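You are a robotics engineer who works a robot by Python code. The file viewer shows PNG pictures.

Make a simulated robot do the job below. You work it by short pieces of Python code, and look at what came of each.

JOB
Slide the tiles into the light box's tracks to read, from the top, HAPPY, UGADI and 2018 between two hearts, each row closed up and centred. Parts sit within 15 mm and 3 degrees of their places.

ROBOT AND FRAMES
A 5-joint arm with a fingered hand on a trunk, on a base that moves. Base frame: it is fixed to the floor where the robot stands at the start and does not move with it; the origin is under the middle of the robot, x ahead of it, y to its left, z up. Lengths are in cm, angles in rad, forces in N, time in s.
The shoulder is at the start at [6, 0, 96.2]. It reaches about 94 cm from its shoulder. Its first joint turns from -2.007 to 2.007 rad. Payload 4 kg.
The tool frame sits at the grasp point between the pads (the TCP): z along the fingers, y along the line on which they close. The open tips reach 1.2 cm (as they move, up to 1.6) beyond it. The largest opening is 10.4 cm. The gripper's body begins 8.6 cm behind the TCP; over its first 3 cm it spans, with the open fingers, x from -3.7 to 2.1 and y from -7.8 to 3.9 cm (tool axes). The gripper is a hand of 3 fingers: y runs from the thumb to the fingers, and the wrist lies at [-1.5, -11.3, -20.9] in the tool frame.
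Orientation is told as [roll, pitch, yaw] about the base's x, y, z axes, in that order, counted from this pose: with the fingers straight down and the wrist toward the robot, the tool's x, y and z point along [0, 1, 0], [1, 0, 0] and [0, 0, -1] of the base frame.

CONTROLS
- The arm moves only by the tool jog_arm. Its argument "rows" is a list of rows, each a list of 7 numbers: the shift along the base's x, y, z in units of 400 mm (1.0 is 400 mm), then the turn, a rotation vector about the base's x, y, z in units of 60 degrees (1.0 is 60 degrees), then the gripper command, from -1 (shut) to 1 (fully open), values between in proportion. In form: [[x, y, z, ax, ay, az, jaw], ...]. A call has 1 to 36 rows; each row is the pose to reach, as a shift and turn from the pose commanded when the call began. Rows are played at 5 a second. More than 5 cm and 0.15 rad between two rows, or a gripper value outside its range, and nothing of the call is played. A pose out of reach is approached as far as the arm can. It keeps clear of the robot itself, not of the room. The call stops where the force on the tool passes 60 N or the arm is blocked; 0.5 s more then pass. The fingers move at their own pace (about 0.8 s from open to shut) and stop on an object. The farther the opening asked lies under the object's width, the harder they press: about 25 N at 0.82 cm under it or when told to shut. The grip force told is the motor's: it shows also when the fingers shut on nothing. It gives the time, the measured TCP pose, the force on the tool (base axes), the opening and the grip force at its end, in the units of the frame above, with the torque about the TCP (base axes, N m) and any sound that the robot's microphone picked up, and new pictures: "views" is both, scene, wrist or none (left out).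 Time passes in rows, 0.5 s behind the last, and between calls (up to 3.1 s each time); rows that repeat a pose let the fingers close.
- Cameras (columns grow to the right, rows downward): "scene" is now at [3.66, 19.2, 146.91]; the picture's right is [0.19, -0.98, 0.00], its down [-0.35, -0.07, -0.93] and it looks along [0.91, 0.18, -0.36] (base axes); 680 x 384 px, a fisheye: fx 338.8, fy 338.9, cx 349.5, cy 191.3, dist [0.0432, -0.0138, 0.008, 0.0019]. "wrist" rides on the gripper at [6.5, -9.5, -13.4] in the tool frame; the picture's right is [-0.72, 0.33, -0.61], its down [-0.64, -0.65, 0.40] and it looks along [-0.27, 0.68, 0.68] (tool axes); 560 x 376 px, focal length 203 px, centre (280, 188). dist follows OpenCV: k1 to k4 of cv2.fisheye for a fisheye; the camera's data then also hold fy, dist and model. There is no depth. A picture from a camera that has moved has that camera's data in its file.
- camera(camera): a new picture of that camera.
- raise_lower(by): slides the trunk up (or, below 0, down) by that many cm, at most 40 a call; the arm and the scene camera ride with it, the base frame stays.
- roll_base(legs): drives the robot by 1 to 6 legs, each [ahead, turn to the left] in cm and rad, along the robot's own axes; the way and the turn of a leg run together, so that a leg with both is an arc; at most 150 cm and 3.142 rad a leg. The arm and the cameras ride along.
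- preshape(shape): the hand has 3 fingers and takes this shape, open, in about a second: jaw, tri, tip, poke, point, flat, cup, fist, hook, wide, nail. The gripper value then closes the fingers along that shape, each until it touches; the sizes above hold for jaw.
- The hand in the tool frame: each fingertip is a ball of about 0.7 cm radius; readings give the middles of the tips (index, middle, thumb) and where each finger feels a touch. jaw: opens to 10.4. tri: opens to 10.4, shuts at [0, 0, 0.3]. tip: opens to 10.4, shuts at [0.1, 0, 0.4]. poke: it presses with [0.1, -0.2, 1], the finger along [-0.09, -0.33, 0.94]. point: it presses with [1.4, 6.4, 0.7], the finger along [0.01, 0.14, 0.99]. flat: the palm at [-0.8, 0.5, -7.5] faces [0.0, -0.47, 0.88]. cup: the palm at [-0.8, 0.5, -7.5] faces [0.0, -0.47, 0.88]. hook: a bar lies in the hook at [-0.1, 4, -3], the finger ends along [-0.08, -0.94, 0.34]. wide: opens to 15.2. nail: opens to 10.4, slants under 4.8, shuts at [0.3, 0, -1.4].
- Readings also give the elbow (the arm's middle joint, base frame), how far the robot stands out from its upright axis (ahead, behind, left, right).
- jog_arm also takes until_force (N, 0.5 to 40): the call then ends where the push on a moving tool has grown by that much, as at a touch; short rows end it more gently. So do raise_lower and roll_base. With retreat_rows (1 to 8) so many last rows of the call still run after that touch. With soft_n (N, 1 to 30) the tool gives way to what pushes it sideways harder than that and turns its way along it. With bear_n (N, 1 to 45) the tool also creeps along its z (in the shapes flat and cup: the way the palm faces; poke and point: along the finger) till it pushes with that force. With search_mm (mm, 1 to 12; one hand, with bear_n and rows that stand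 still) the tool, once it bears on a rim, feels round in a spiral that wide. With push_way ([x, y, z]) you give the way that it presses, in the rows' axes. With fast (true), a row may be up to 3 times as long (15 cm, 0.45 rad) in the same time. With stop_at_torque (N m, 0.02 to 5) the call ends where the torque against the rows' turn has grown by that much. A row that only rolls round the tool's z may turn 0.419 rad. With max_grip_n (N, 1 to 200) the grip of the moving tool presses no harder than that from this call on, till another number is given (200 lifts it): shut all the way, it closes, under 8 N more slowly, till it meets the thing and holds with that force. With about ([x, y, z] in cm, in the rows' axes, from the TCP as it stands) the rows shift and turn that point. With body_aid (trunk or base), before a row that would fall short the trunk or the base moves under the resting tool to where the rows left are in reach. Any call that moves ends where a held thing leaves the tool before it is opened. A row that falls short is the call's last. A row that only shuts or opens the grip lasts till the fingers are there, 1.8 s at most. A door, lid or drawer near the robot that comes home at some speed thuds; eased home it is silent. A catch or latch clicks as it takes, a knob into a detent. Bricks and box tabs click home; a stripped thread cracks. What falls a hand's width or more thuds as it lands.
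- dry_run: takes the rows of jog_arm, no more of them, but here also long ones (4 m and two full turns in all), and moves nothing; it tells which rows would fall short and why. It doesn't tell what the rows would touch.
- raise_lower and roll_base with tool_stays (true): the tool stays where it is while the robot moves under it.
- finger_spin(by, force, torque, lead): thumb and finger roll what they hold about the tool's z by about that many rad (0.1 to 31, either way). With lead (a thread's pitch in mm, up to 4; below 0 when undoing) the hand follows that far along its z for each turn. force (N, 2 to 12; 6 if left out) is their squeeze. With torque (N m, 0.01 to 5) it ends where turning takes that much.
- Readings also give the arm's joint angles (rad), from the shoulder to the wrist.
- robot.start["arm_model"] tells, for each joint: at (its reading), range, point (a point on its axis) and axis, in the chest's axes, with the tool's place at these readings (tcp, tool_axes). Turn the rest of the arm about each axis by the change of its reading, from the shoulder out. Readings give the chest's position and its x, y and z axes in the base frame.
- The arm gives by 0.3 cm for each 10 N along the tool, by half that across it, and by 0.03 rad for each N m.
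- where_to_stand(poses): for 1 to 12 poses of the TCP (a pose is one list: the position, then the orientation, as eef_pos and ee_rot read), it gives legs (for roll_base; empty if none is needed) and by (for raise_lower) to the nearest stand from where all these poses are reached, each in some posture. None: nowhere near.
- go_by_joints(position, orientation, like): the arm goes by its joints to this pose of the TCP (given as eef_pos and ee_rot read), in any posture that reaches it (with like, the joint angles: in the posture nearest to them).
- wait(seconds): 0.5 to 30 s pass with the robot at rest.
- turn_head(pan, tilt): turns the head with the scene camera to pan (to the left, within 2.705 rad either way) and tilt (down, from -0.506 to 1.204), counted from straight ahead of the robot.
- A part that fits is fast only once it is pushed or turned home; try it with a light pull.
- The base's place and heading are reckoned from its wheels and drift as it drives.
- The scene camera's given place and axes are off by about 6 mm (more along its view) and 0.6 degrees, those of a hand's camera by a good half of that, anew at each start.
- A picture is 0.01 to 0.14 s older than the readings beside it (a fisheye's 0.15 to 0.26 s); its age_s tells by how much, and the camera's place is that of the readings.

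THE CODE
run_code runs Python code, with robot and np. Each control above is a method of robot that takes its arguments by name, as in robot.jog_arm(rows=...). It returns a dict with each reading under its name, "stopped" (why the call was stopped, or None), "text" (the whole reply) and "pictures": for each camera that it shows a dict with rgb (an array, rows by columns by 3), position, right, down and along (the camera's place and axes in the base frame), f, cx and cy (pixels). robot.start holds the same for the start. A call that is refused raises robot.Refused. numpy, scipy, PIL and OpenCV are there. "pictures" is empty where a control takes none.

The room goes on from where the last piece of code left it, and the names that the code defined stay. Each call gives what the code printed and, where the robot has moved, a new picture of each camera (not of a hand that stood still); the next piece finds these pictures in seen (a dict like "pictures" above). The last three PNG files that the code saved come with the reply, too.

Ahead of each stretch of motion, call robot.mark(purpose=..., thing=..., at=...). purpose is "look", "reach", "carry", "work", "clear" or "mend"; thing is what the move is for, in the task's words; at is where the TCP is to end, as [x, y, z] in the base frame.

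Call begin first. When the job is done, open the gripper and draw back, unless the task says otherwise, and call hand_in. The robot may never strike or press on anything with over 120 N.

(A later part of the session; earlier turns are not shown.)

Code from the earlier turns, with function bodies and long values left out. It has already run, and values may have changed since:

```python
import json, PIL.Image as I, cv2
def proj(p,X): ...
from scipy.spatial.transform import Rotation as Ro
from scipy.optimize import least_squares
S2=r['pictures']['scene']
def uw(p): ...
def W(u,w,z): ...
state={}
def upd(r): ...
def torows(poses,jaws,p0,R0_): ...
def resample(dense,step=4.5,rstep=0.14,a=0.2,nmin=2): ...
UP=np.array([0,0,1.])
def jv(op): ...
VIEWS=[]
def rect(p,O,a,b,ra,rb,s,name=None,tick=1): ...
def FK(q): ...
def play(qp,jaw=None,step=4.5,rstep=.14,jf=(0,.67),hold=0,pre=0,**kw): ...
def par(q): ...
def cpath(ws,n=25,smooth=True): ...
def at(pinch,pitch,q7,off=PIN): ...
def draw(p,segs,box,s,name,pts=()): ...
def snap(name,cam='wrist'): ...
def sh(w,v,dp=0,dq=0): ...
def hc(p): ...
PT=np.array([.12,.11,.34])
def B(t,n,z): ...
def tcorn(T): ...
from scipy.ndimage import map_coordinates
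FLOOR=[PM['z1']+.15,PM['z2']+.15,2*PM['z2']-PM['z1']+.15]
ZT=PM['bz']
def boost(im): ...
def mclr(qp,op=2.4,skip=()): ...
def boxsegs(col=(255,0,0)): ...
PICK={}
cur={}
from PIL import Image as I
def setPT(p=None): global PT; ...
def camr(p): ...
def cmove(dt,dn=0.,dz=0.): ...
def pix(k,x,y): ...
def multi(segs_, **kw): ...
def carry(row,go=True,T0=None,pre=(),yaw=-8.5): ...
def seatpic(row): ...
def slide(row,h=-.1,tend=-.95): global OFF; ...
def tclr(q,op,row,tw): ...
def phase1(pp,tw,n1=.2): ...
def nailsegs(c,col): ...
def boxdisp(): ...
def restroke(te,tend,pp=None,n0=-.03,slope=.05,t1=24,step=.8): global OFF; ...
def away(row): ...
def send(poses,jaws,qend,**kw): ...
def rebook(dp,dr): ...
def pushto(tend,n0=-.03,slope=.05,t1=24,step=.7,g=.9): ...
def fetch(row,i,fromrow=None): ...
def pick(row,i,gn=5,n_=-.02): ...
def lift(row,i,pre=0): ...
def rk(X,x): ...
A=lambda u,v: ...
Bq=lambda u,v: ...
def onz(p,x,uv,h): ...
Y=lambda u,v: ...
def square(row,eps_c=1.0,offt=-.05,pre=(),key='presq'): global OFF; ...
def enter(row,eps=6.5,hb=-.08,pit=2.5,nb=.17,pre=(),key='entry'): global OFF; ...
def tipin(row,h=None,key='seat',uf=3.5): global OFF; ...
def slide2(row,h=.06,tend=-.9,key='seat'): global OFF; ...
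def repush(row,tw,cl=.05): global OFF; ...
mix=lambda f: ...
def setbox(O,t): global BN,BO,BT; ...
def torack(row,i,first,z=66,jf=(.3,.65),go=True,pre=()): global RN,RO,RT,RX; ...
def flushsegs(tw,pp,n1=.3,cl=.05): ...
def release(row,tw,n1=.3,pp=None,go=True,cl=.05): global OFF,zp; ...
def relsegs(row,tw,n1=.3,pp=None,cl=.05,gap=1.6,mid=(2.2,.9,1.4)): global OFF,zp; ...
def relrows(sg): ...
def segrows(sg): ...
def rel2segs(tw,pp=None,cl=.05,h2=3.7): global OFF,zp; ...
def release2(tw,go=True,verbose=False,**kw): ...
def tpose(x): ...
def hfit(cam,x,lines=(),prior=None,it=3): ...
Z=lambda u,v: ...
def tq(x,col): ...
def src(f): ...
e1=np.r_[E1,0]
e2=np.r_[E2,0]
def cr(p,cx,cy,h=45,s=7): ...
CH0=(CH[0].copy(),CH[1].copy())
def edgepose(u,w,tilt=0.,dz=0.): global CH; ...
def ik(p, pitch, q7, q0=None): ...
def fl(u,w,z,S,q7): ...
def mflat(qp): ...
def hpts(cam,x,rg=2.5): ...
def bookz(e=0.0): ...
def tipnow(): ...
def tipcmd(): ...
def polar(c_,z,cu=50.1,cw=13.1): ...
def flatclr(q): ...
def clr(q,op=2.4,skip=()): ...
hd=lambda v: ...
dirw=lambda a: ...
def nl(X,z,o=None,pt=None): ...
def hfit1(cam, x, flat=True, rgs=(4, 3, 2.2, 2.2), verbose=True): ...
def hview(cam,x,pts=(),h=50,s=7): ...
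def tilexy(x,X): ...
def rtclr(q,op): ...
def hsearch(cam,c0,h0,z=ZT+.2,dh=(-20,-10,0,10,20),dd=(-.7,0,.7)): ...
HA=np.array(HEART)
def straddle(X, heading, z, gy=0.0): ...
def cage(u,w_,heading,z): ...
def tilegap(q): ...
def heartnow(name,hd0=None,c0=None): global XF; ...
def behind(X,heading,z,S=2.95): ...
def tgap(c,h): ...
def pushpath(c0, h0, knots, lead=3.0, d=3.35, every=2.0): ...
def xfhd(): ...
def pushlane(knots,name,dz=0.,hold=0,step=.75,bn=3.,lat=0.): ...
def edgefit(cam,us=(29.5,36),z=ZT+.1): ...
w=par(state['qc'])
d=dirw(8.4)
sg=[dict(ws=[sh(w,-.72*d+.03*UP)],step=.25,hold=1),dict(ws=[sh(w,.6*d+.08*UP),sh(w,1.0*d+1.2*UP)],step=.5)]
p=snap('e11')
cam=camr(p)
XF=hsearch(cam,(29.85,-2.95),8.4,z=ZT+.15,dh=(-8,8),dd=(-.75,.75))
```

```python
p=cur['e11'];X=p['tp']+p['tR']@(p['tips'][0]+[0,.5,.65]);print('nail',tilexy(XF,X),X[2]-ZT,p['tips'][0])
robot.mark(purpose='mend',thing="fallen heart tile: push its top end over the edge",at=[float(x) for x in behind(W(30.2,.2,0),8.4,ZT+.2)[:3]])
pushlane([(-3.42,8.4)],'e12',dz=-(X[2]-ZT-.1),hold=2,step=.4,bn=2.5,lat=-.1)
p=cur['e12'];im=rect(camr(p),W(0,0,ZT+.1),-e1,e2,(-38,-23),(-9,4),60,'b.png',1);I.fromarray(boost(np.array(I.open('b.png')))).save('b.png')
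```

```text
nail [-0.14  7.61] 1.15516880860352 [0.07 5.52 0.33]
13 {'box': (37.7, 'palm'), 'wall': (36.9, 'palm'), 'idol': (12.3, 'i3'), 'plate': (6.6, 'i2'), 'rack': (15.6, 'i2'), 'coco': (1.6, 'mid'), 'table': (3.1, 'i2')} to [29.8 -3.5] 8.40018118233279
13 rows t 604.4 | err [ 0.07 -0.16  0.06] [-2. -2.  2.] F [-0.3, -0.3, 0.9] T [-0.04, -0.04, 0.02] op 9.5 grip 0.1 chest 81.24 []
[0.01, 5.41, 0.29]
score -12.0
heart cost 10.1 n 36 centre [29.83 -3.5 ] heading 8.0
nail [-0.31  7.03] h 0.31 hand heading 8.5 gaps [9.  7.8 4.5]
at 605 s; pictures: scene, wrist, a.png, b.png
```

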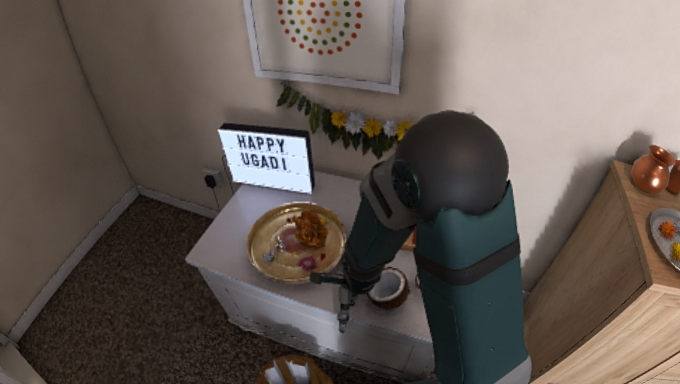

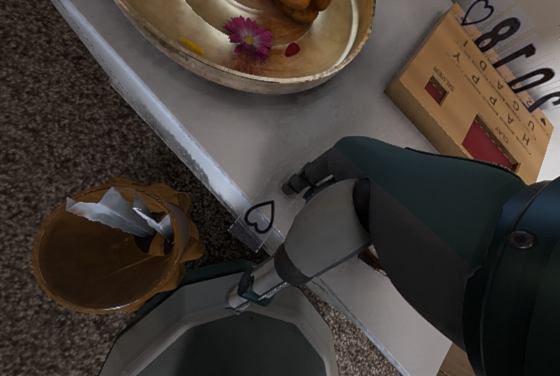

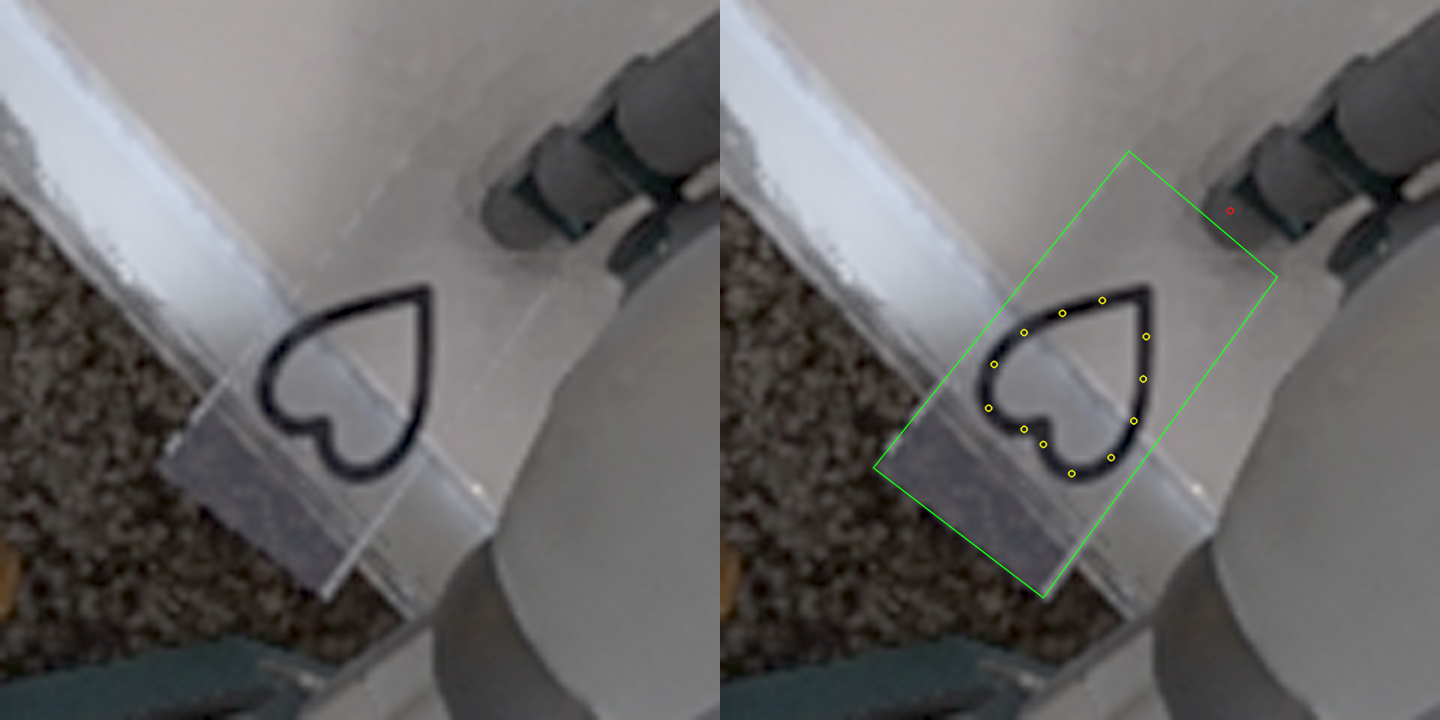

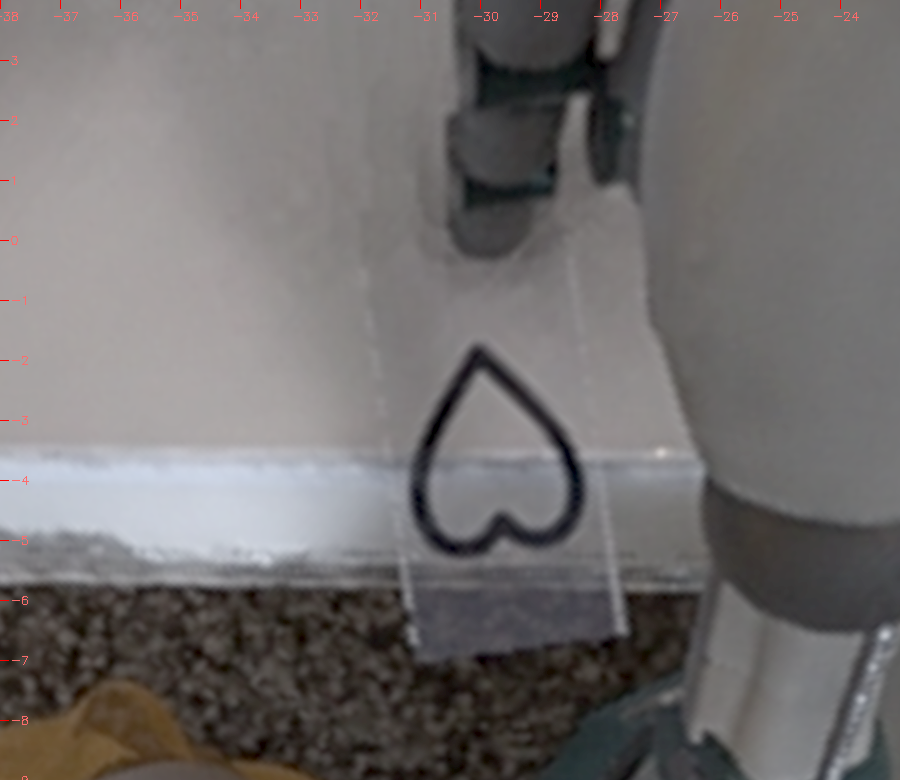

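```python
XE=XF.copy();PINW=B(*tpose(XE)(1.725-2.9,1.15));print('pinch',uw(PINW))
SL=least_squares(lambda v:[FK(ik(W(45,30,60),v[0],0.)[0])[1][2,2]],[.9]).x[0];print('level pitch',SL)
fw=CH0[1][:,0]
for D in (28,32,36,40):
    for dz in (0,-10,-20):
        CH=(CH0[0]-D*fw+dz*UP,CH0[1]);o=[]
        for back in (0,4,8):
            q,e=ik(PINW,SL,0.);z_=FK(q)[1][:,2];q,e=ik(PINW-back*z_,SL,0.);o.append((q[1:4].round(2).tolist(),round(e,2)))
        print(D,dz,'radial %.0f'%hd(z_),o)
CH=CH0
ex,ey=np.array([1.,0,0]),np.array([0,1.,0])
im=rect(S2,np.zeros(3),-ey,ex,(-130,40),(-30,110),5,'a.png',10);im=np.array(I.open('a.png'))
c=CH0[0]-38*fw;l=CH0[1][:,1]
for a,b in zip([(1,1),(1,-1),(-1,-1),(-1,1)],[(1,-1),(-1,-1),(-1,1),(1,1)]):
    f=lambda s_:(lambda X:(int((130-X[1])*5),int((110-X[0])*5)))(c+s_[0]*28.6*fw+s_[1]*32.6*l);cv2.line(im,f(a),f(b),(0,255,0),1)
I.fromarray(boost(im)).save('a.png')
```

```text
pinch [28.36 -5.51]
level pitch 0.925145961935627
28 0 radial 37 [([1.65, 1.43, -2.15], np.float64(0.01)), ([1.64, 1.56, -2.27], np.float64(0.01)), ([1.64, 1.67, -2.38], np.float64(0.01))]
28 -10 radial 37 [([1.36, 1.74, -2.17], np.float64(0.01)), ([1.34, 1.86, -2.28], np.float64(0.01)), ([1.35, 1.97, -2.39], np.float64(0.01))]
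28 -20 radial 37 [([1.07, 1.96, -2.1], np.float64(0.01)), ([1.05, 2.08, -2.2], np.float64(0.01)), ([1.04, 2.2, -2.31], np.float64(0.01))]
32 0 radial 36 [([1.68, 1.28, -2.04], np.float64(0.01)), ([1.65, 1.43, -2.16], np.float64(0.01)), ([1.64, 1.56, -2.27], np.float64(0.01))]
32 -10 radial 36 [([1.38, 1.6, -2.06], np.float64(0.01)), ([1.35, 1.74, -2.17], np.float64(0.01)), ([1.34, 1.86, -2.28], np.float64(0.01))]
32 -20 radial 36 [([1.1, 1.82, -2.0], np.float64(0.01)), ([1.07, 1.96, -2.1], np.float64(0.01)), ([1.05, 2.09, -2.21], np.float64(0.01))]
36 0 radial 36 [([1.73, 1.11, -1.91], np.float64(0.01)), ([1.68, 1.29, -2.04], np.float64(0.01)), ([1.65, 1.44, -2.16], np.float64(0.01))]
36 -10 radial 36 [([1.42, 1.45, -1.94], np.float64(0.01)), ([1.38, 1.61, -2.06], np.float64(0.01)), ([1.35, 1.74, -2.17], np.float64(0.01))]
36 -20 radial 36 [([1.14, 1.68, -1.89], np.float64(0.01)), ([1.1, 1.83, -2.0], np.float64(0.01)), ([1.06, 1.96, -2.1], np.float64(0.01))]
40 0 radial 35 [([1.8, 0.88, -1.76], np.float64(0.01)), ([1.73, 1.11, -1.91], np.float64(0.01)), ([1.68, 1.29, -2.04], np.float64(0.01))]
40 -10 radial 35 [([1.47, 1.28, -1.82], np.float64(0.01)), ([1.42, 1.46, -1.95], np.float64(0.01)), ([1.38, 1.61, -2.06], np.float64(0.01))]
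40 -20 radial 35 [([1.19, 1.52, -1.79], np.float64(0.01)), ([1.14, 1.68, -1.89], np.float64(0.01)), ([1.1, 1.83, -2.0], np.float64(0.01))]
at 605 s; pictures: a.png
```

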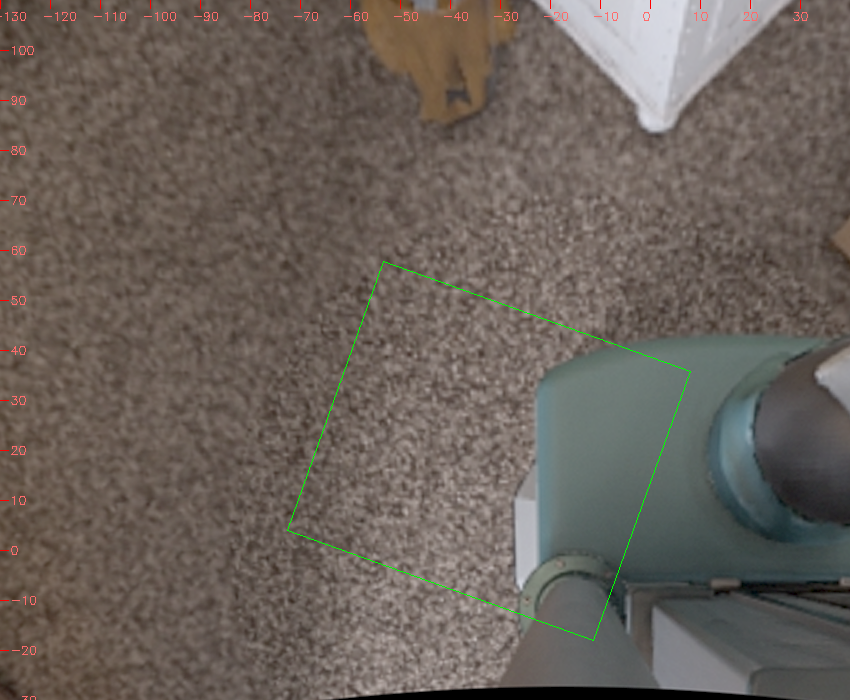

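```python
w=par(state['qc']);d=dirw(8.4)
qp=cpath([sh(w,.5*d+.5*UP),sh(w,1.0*d+3*UP+.3*e1),sh(w,2.5*dirw(40)+8*UP,-.15,-.25)]);c_=mclr(qp,9.6);print(c_);assert min(v[0] for v in c_.values())>1.
wT=np.r_[PINW,SL,0.]
robot.mark(purpose='mend',thing='fallen heart tile: pinch its overhanging corner',at=[float(x) for x in PINW])
r=play(qp,step=2.5)
pe=snap('before');cur['before']=pe;XEb=hfit1(camr(pe),XE);ps0=snap('sc','scene')
cp0,cR0=state['cp'].copy(),state['cR'].copy()
r=upd(robot.roll_base(legs=[[-41.,0.]]));print(r['text'])
```

```text
{'box': (37.2, 'i2'), 'wall': (37.3, 'palm'), 'idol': (11.4, 'i2'), 'plate': (7.2, 'i2'), 'rack': (16.8, 'i2'), 'coco': (2.2, 'mid'), 'table': (3.1, 'i2')}
6 rows t 606.3 | err [ 0.13  0.13 -0.06] [-0.  3.  2.] F [-0.6, -0.1, 0.7] T [-0.03, 0.03, -0.02] op 9.5 grip 0.1 chest 81.25 []
heart cost 6.7 n 36 centre [29.89 -3.7 ] heading 7.9
time: 608.7
eef_pos: [60.18, 34.96, 62.57]
ee_rot: [0.133, 0.327, -0.3]
force: [-0.4, 0.4, -0.9]
torque: [-0.03, -0.01, -0.06]
opening: 9.5
finger_force: 0.1
shape: tip
fingertips: [[0.01, 5.41, 0.29], [-0.87, -0.4, -4.7], [-0.02, -5.59, 0.28]]
joint angles: [-0.361, 0.197, 0.0, 2.389, 0.0, 0.215, 0.386]
elbow: [33.24, 31.63, 113.9]
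trunk travel left (down, up): [-32.6, 66.4]
robot x, y, heading: [17.23, 33.4, -0.339]
stands out: [46.8, 28.6, 32.6, 32.6]
chest position: [17.16, 33.33, 81.25]
chest axes: [[0.943, -0.3328, 0.0008], [0.3328, 0.943, -0.0001], [-0.0007, 0.0004, 1.0]]
head pan, tilt: [-0.101, 0.75]
stops so far: 1
at 609 s; pictures: scene, wrist
```

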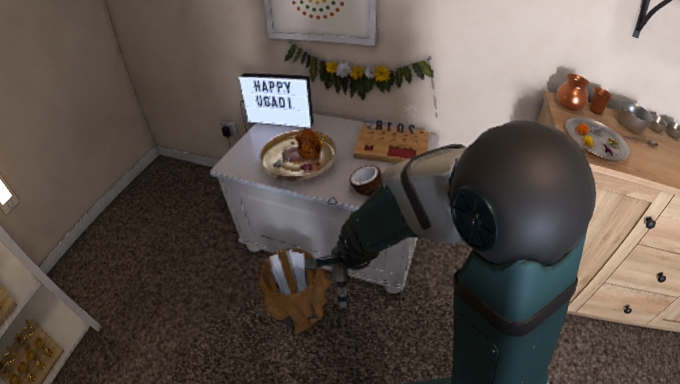

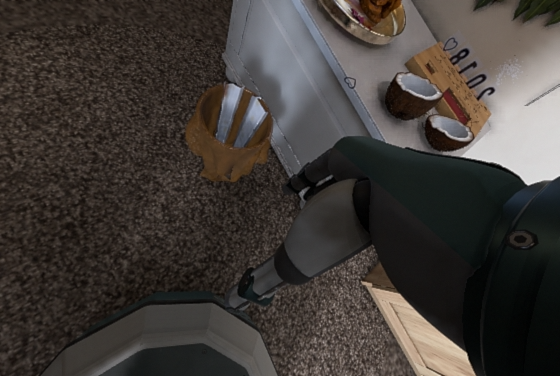

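```python
CH=(state['cp'].copy(),state['cR'].copy())
pe,Re=FK(state['qc']);print('err',state['p']-pe,Ro.from_matrix(state['R']@Re.T).as_rotvec()*1000, state['q']-state['qc'])
p=snap('far');cam=camr(p);hview(cam,XE,h=30,s=11)
setPT();print(PT)
def level(X,back=0.):
    w=at(X,SL,0.,PT);z_=FK(ik(w[:3],SL,0.)[0])[1][:,2];return sh(w,-back*z_)
wP=level(PINW+.25*UP,5.);qP=ik(wP[:3],*wP[3:])[0];print(qP,state['qc'])
q0=state['qc']
for f in np.linspace(0,1,9):
    q=q0+(qP-q0)*f;P_,R=FK(q);print(q.round(2),np.r_[uw(P_),P_[2]].round(1),'S %.2f'%q[1:4].sum(),{k:v for k,v in clr(q,6).items() if v[0]<6})
```

```text
err [ 0.04  0.03 -0.08] [-0.06  2.99  1.75] [ 0.  0. -0.  0. -0.]
[0.12 0.11 0.34]
[-0.18  1.72  1.14 -1.93  0.  ] [-0.36  0.19  2.39  0.21  0.39]
[-0.36  0.19  2.39  0.21  0.39] [ 14.1 -40.2  62.6] S 2.80 {}
[-0.34  0.38  2.24 -0.05  0.34] [ 20.4 -32.2  61.2] S 2.57 {}
[-0.32  0.57  2.08 -0.32  0.29] [ 25.7 -24.7  59.9] S 2.33 {}
[-0.29  0.76  1.92 -0.59  0.24] [ 29.5 -18.1  58.6] S 2.10 {}
[-0.27  0.95  1.77 -0.86  0.19] [ 31.8 -12.8  57.3] S 1.86 {}
[-0.25  1.14  1.61 -1.13  0.15] [32.5 -9.1 55.9] S 1.63 {}
[-0.22  1.33  1.45 -1.39  0.1 ] [31.5 -7.3 54.5] S 1.39 {}
[-0.2   1.52  1.3  -1.66  0.05] [29.1 -7.5 52.9] S 1.16 {}
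[-0.18  1.72  1.14 -1.93  0.  ] [25.2 -9.8 51.1] S 0.93 {}
at 609 s; pictures: a.png
```

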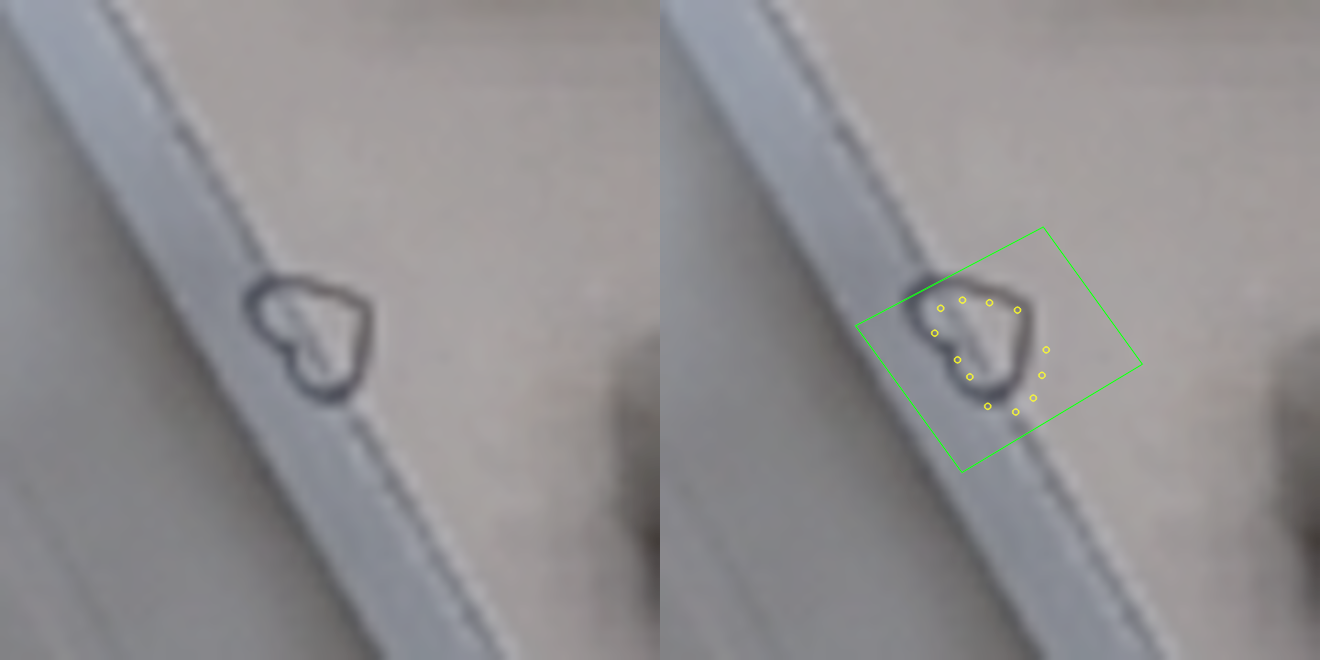

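```python
qp=cpath([wP]);Q_=np.array(qp);print(Q_.min(0).round(2),Q_.max(0).round(2),mclr(qp,5))
poses,fr=resample([FK(q) for q in qp],4.5,.13);rows=torows(poses,[0]*len(poses),*FK(state['qc']));o=robot.dry_run(rows=rows);print(o['text'])
if 'short' not in o['text'] or 'no row' in o['text'].lower() or 'all rows' in o['text'].lower():
    r=play(qp,rstep=.13,jaw=jv(3.6),jf=(.2,.7));print(r['fingertips'])
    p=snap('lv');cur['lv']=p;hview(camr(p),XE,[p['tp']+p['tR']@p['tips'][i] for i in (0,2)],h=60,s=6)
```

```text
[-0.36  0.19  1.14 -1.94  0.  ] [-0.18  1.72  2.48  0.21  0.39] {'box': (53.1, 'thumb'), 'wall': (54.6, 'i1'), 'idol': (26.9, 'thumb'), 'plate': (19.3, 'thumb'), 'rack': (30.2, 'thumb'), 'coco': (11.2, 'thumb'), 'table': (9.8, 'mid')}
every row is in reach
fingertips at the last pose, as now bent (base frame): [[90.3, 21.8, 56.4], [85.1, 21.7, 50.6], [90.1, 21.8, 45.4]]
19 rows t 612.9 | err [-0.02 -0.2  -0.18] [ 1.  1. -4.] F [0.8, 0.2, -0.3] T [-0.01, -0.01, 0.01] op 3.57 grip 0.1 chest 81.26 []
[[-0.06, 2.48, 0.45], [-0.87, -0.4, -4.7], [-0.08, -2.52, 0.34]]
at 613 s; pictures: scene, wrist, a.png
```

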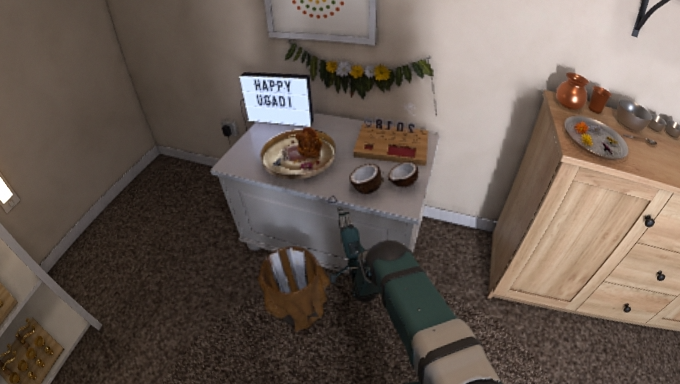

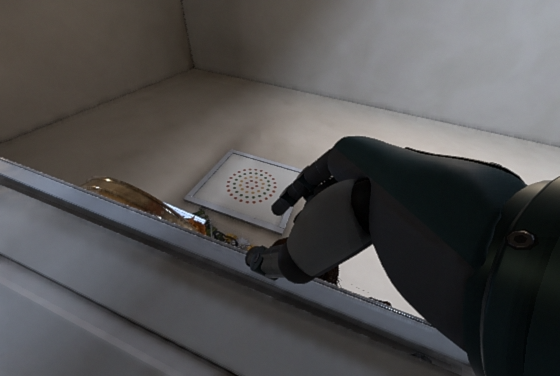

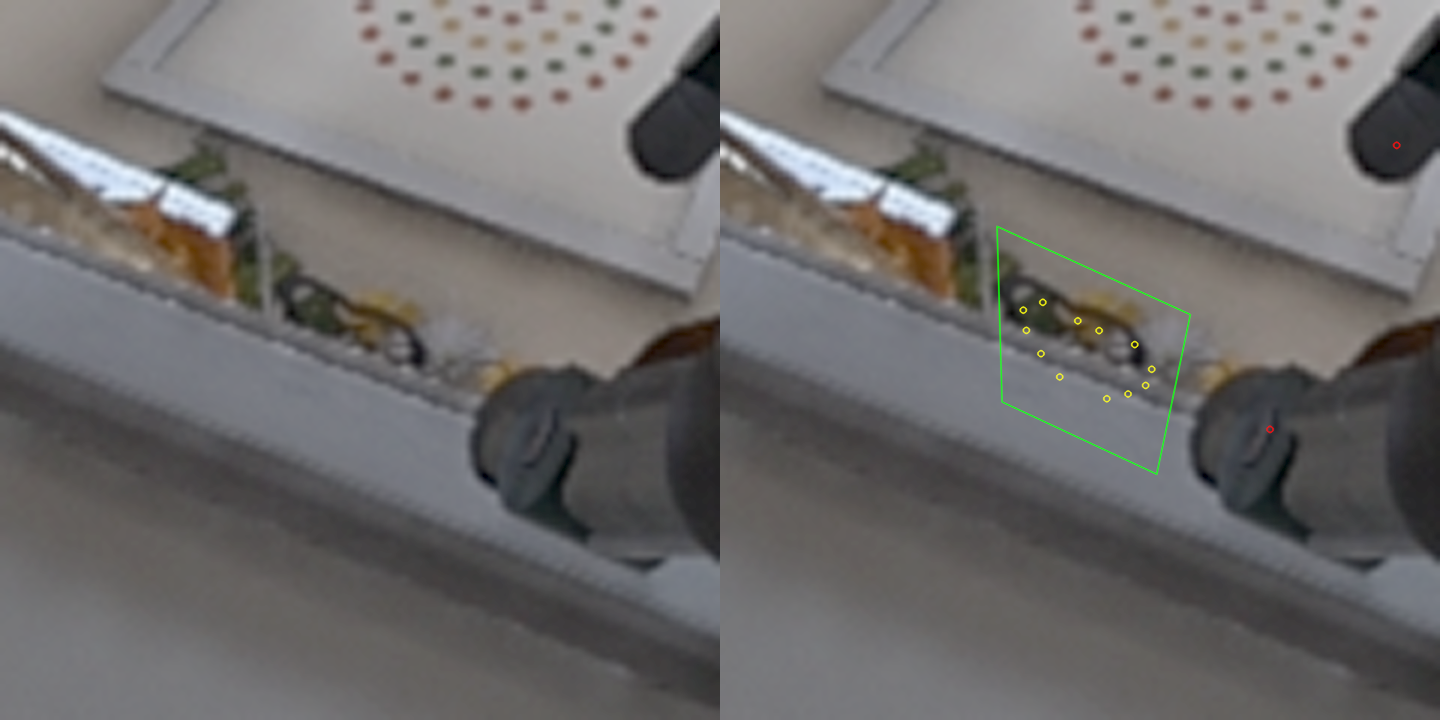

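```python
c1=camr(VIEWS[[v['name'] for v in VIEWS].index('far')]);c2=camr(cur['lv'])
X1=hsearch(c1,uw(B(*XE[:3])),8,z=ZT+.15,dh=(0,0),dd=(-1.2,1.2))
u1=proj(c1,B(*tpose(X1)(0,3.)))[0]
# pixel shift of the heart's upper half in the view from below
g=c2['rgb'].astype(float).max(2);top=HA[HA[:,1]<2.7];F=tpose(XE);uv=np.array([proj(c2,B(*F(*h)))[0] for h in top]);best=min((map_coordinates(g,(uv+[a,b]).T[::-1],order=1).mean(),a,b) for a in np.arange(-6,2,.2) for b in np.arange(-7,2,.2));print(best,len(top))
def f(d):
    x=XE.copy();x[:3]+=d;F=tpose(x)
    return np.r_[(proj(c1,B(*F(0,3.)))[0]-u1)/.7,(np.mean([proj(c2,B(*F(*h)))[0] for h in top],0)-uv.mean(0)-best[1:])/.7,d[2]/.25]
o=least_squares(f,np.zeros(3));print(o.x,o.fun);XG=XE.copy();XG[:3]+=o.x;print(uw(B(*XG[:3])),XG[2]-ZT)
hview(c2,XG,h=35,s=10)
im=rect(c2,W(0,0,XG[2]),-e1,e2,(-35,-25),(-9,-2),80,'b.png',1);I.fromarray(boost(np.array(I.open('b.png')))).save('b.png')
```

```text
score -12.0
heart cost 1.7 n 36 centre [30.32 -3.72] heading 8.2
(np.float64(23.797162247326312), np.float64(-2.399999999999997), np.float64(-2.9999999999999964)) 16
[ 0.34 -0.3   0.06] [ 0.63  0.63 -0.39 -0.18  0.23]
[30.14 -3.83] 0.25636769496034617
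at 613 s; pictures: a.png, b.png
```

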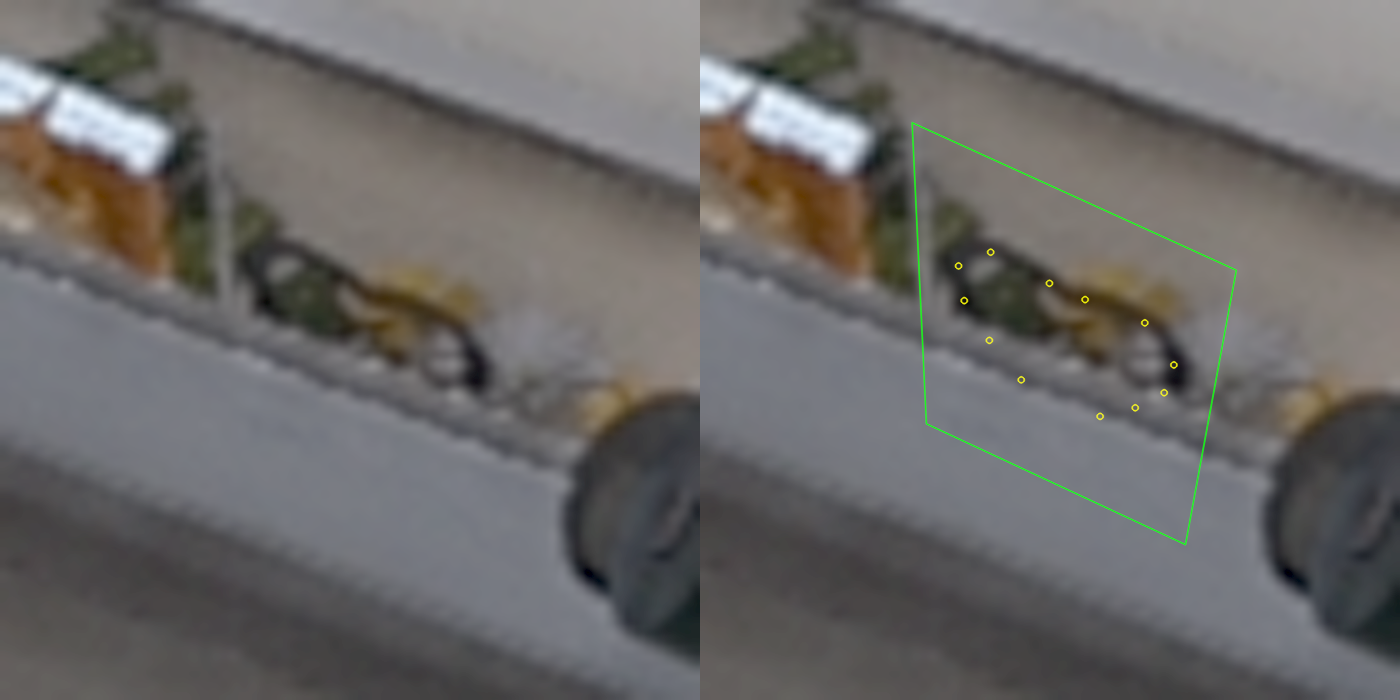

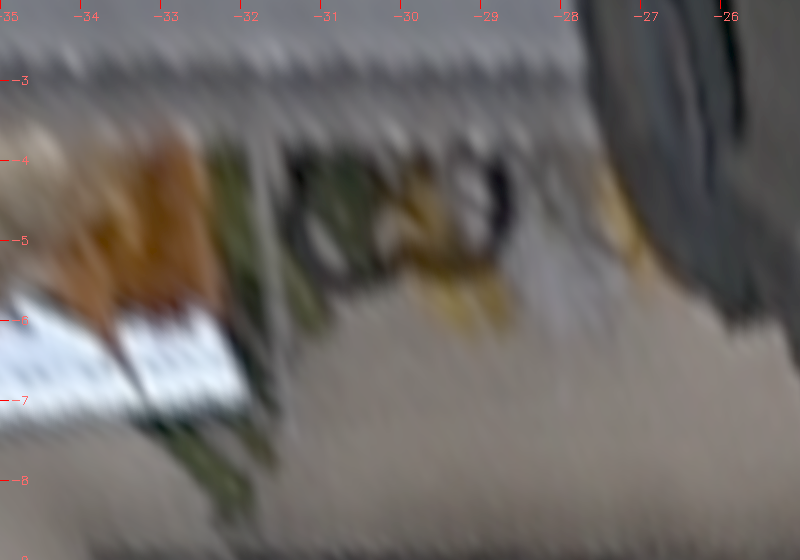

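```python
PINW=B(*tpose(XG)(1.725-2.88,1.2));e_=state['p']-FK(state['qc'])[0]
wG=level(PINW+.12*UP-.5*e_);qp=cpath([wG]);print(uw(PINW),mclr(qp,2.6))
r=play(qp,step=1.3,jaw=jv(2.6),jf=(0,.5));print(r['fingertips'],r.get('touch'))
p=snap('lv2');cur['lv2']=p;c2=camr(p);pts_=[p['tp']+p['tR']@p['tips'][i] for i in (0,2)]+[p['tp']+p['tR']@PT]
print([np.r_[tilexy(XG,x),x[2]-XG[2]].round(2) for x in pts_]);hview(c2,XG,pts_,h=45,s=8)
```

```text
[28.7  -5.79] {'box': (46.9, 'thumb'), 'wall': (50.5, 'thumb'), 'idol': (20.6, 'thumb'), 'plate': (13.2, 'thumb'), 'rack': (24.8, 'thumb'), 'coco': (8.0, 'thumb'), 'table': (5.2, 'mid')}
5 rows t 614.4 | err [-0.01 -0.12 -0.16] [-2.  1. -5.] F [0.3, 0.3, 0.1] T [0.01, -0.02, -0.01] op 2.82 grip 0.1 chest 81.26 []
[[0.08, 1.86, 0.4], [-0.87, -0.4, -4.7], [-0.02, -2.08, 0.13]] None
[array([-1.18,  1.28,  1.81]), array([-1.4 ,  1.09, -2.13]), array([-1.17,  1.21,  0.06])]
at 614 s; pictures: scene, wrist, a.png
```

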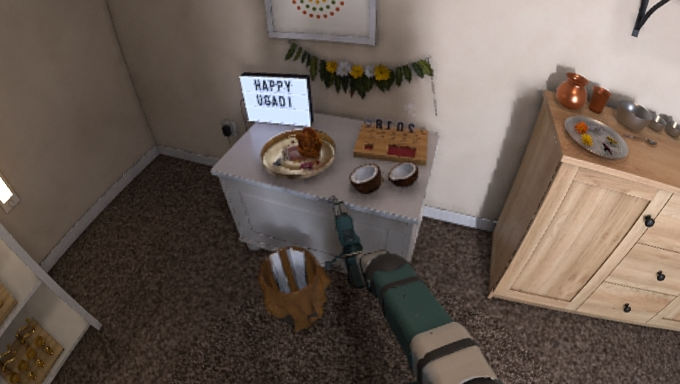

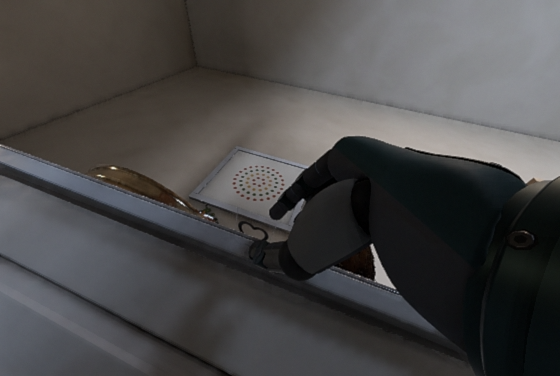

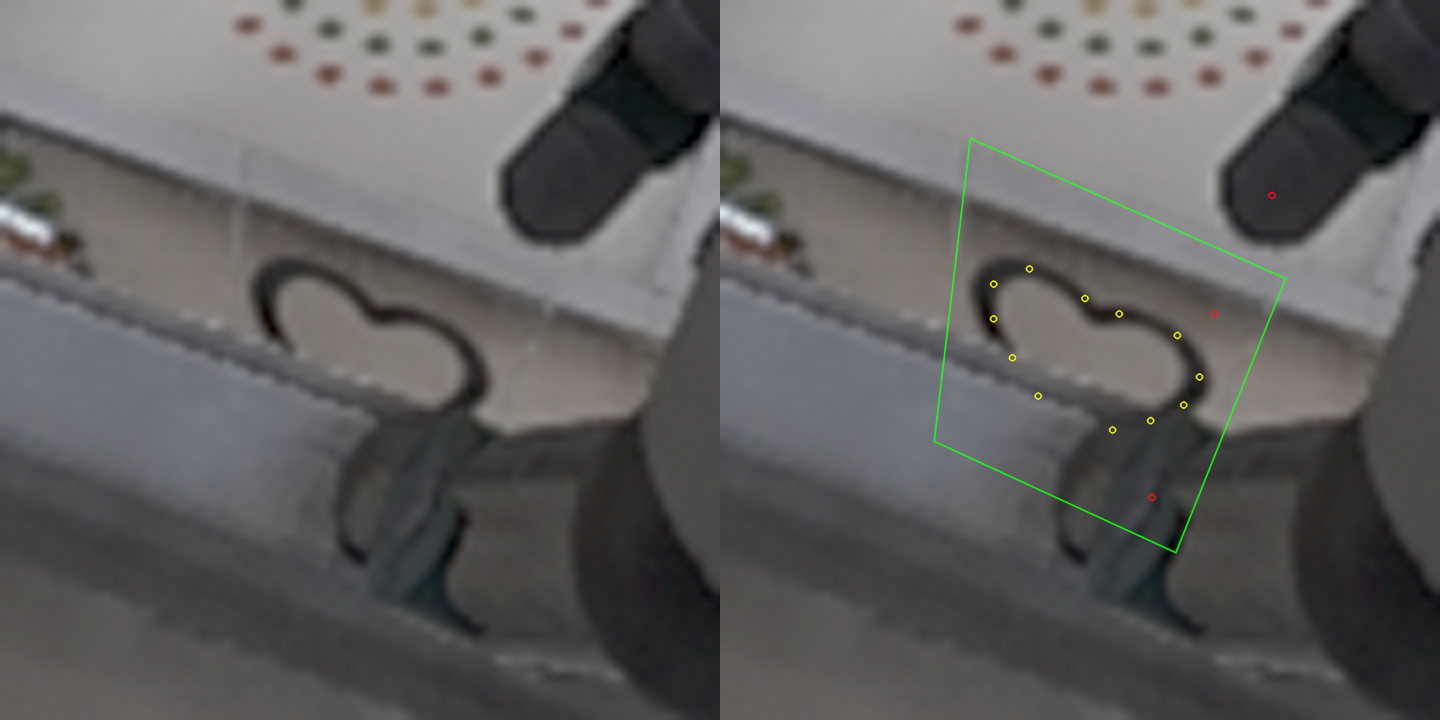

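```python
w=par(state['qc']);w1=sh(w,.15*UP);q=ik(w1[:3],*w1[3:])[0]
r=send([FK(q)]*2,[state['jaw'],-1],q,max_grip_n=5);t=r.get('touch');print(r['fingertips'],t)
p=snap('lv3');hview(camr(p),XG,[p['tp']+p['tR']@PT],h=45,s=8)
if t and t[0] and t[2]:
    robot.mark(purpose='carry',thing='heart tile',at=[float(x) for x in B(-.9,-.1,FLOOR[2]+5.5)])
    r=play(cpath([sh(w1,1.2*UP),sh(w1,4.*UP+1.0*dirw(35),.08)]),step=1.6);print(r['fingertips'])
    p=snap('held');cur['held']=p;I.fromarray(boost(draw(hc(p),[],(205,185,295,270),8,None))).save('b.png')
```

```text
2 rows t 616.4 | err [ 0.14 -0.08 -0.16] [-3.  2. -5.] F [-0.2, 0.5, -0.1] T [0.02, -0.01, -0.01] op 0.02 grip 5.4 chest 81.26 ['touch: [[0.08, -0.06, 0.37], -, [0.0, -0.19, 0.31]]']
[[0.11, 0.45, 0.42], [-0.93, -0.35, -4.82], [0.0, -0.82, 0.29]] [[0.08, -0.06, 0.37], None, [0.0, -0.19, 0.31]]
4 rows t 617.8 | err [ 0.   -0.1   0.03] [0. 3. 1.] F [0.6, -1.1, 0.2] T [0.0, -0.04, 0.01] op 0.02 grip 5.3 chest 81.26 ['touch: [[0.17, -0.28, 0.31], -, [0.05, -0.42, 0.3]]']
[[0.16, 0.18, 0.32], [-0.77, -0.27, -5.61], [0.05, -0.97, 0.31]]
at 618 s; pictures: scene, wrist, a.png, b.png
```

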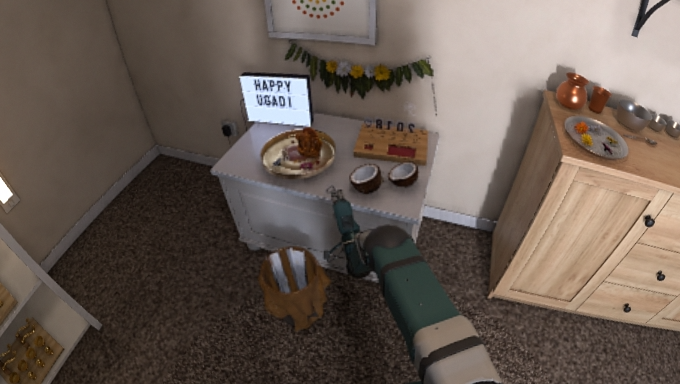

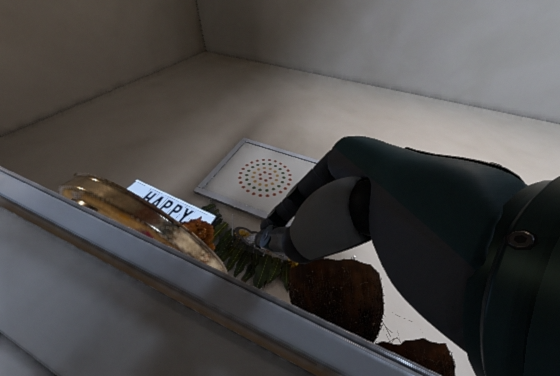

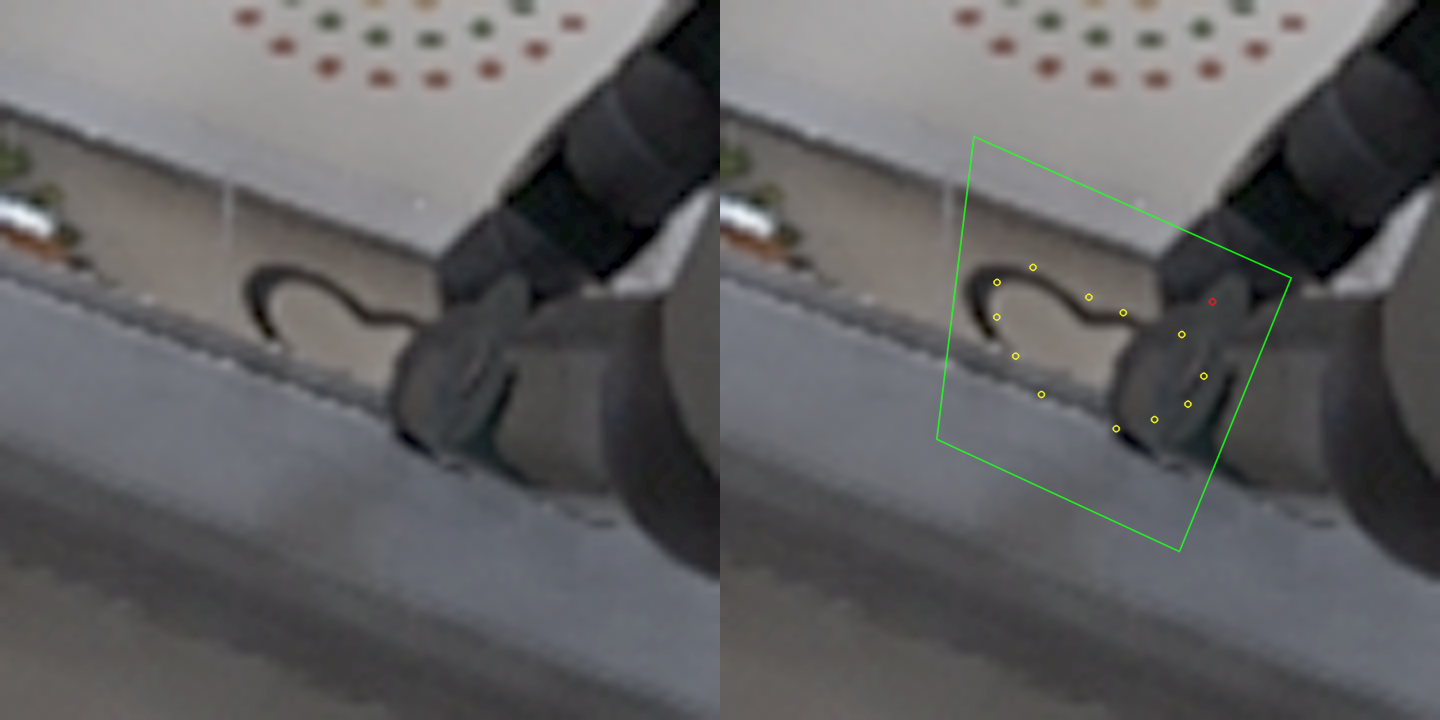

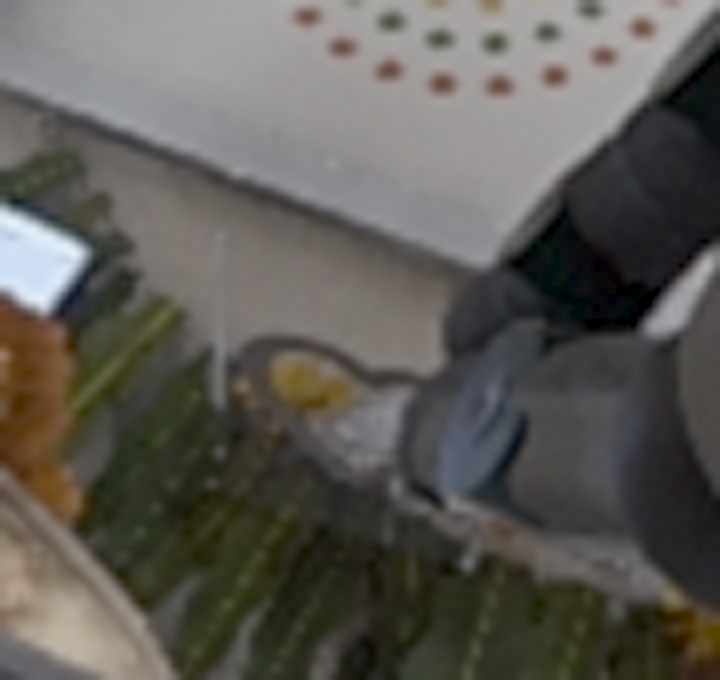

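```python
print({i:ik(PICK[2,i][1][:3]-41*fw,*PICK[2,i][1][3:])[0][2].round(2) for i in range(6)})
LOW=False;setPT(cur['held']);TH_=np.r_[np.radians([6,5,27]),2.9,1.2]
fw1=CH[1][:,0];w=par(state['qc'])
wC=np.r_[W(43.5,27,71.5)-41*fw1,2.25,.8]
qp=cpath([sh(w,4.5*UP-.8*dirw(35),.25,.05),wC]);Q_=np.array(qp);print(Q_.min(0).round(2),Q_.max(0).round(2),mclr(qp,.2))
cs=np.array([[FK(q)[0]+FK(q)[1]@v for v in tcorn(TH_).values()] for q in qp]);print('tile lowest',cs[:,:,2].min(1)[::6].round(1))
CH1=CH;o=[]
for s_ in np.arange(0,44,2.):
    CH=(CH1[0]+s_*fw1,CH1[1]);o.append(clr(qp[-1],.2))
CH=CH1;print({k:min(c[k] for c in o) for k in o[0]})
poses,fr=resample([FK(q) for q in qp],4.5,.13);print(robot.dry_run(rows=torows(poses,[-1]*len(poses),*FK(state['qc'])))['text'])
```

```text
{0: np.float64(0.89), 1: np.float64(0.84), 2: np.float64(0.68), 3: np.float64(0.72), 4: np.float64(0.45), 5: np.float64(0.44)}
[-0.18  0.57  1.11 -1.71  0.  ] [-0.16  1.6   1.82 -0.04  0.8 ] {'box': (45.8, 'thumb'), 'wall': (47.9, 'i2'), 'idol': (19.5, 'thumb'), 'plate': (12.0, 'thumb'), 'table': (3.0, 't1'), 'coco': (7.7, 'thumb')}
tile lowest [53.9 54.7 55.5 56.2 56.8 58.9 61.4 63.8 65.5]
{'box': (10.8, 'i2'), 'wall': (10.6, 'i3'), 'idol': (7.8, 'thumb'), 'plate': (15.5, 'thumb'), 'table': (19.5, 'thumb'), 'coco': (14.1, 'thumb')}
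every row is in reach
fingertips at the last pose, as now bent (base frame): [[90.8, 23.1, 71.2], [87.3, 20.7, 75.6], [89.8, 23.8, 71.0]]
at 618 s; pictures: scene, wrist
```

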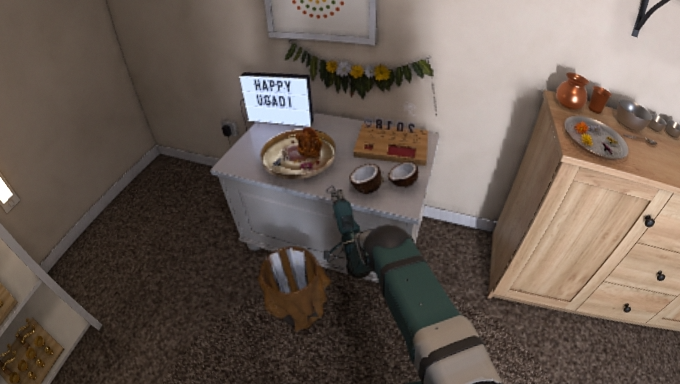

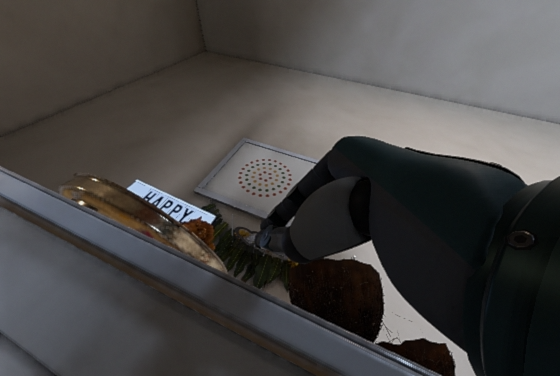

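```python
r=play(qp,rstep=.13,step=4.);print(r['fingertips'])
t=r.get('touch');assert t and t[0] and t[2]
r=upd(robot.roll_base(legs=[[41.,0.]]));print(r['text'])
CH=(state['cp'].copy(),state['cR'].copy());print('chest moved',CH[0]-CH0[0],np.degrees(Ro.from_matrix(CH[1]@CH0[1].T).as_rotvec()))
pe,Re=FK(state['qc']);print('err',state['p']-pe,Ro.from_matrix(state['R']@Re.T).as_rotvec()*1000)
p=snap('held');cur['held']=p;setPT(p)
I.fromarray(boost(np.hstack([draw(camr(p),boxsegs(),(130,60,330,260),4,None),cv2.resize(draw(hc(p),[],(205,185,295,275),8,None),(800,800))]))).save('a.png')
```

```text
15 rows t 621.2 | err [ 0.06  0.02 -0.05] [ 0.  2. -2.] F [0.2, -1.0, 0.4] T [-0.02, 0.03, -0.01] op 0.02 grip 5.0 chest 81.26 ['touch: [[0.08, -0.2, 0.37], -, [0.15, -0.29, 0.37]]']
[[0.32, 0.29, 0.38], [-0.77, -0.27, -5.61], [0.05, -0.97, 0.31]]
time: 629.3
eef_pos: [129.33, 10.77, 71.37]
ee_rot: [0.591, -0.057, -0.771]
force: [0.5, 0.0, -0.5]
torque: [-0.01, 0.02, -0.01]
opening: 0.02
finger_force: 4.4
shape: tip
fingertips: [[0.32, 0.29, 0.38], [-0.77, -0.27, -5.61], [0.03, -0.8, 0.33]]
touch: [[0.11, -0.1, 0.48], -, [0.09, -0.2, 0.32]]
joint angles: [-0.162, 0.569, 0.0, 1.723, 0.0, -0.038, 0.798]
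elbow: [82.63, 14.85, 108.01]
trunk travel left (down, up): [-32.6, 66.4]
robot x, y, heading: [56.19, 20.06, -0.324]
stands out: [74.8, 28.6, 32.6, 32.6]
chest position: [55.93, 20.01, 81.25]
chest axes: [[0.948, -0.3182, 0.0001], [0.3182, 0.948, -0.0001], [-0.0001, 0.0001, 1.0]]
head pan, tilt: [-0.101, 0.75]
stops so far: 1
chest moved [0.31 0.62 0.  ] [-0.   -0.01  1.2 ]
err [ 0.15 -0.06 -0.05] [-2.8   0.23 -0.06]
at 629 s; pictures: scene, wrist, a.png
```

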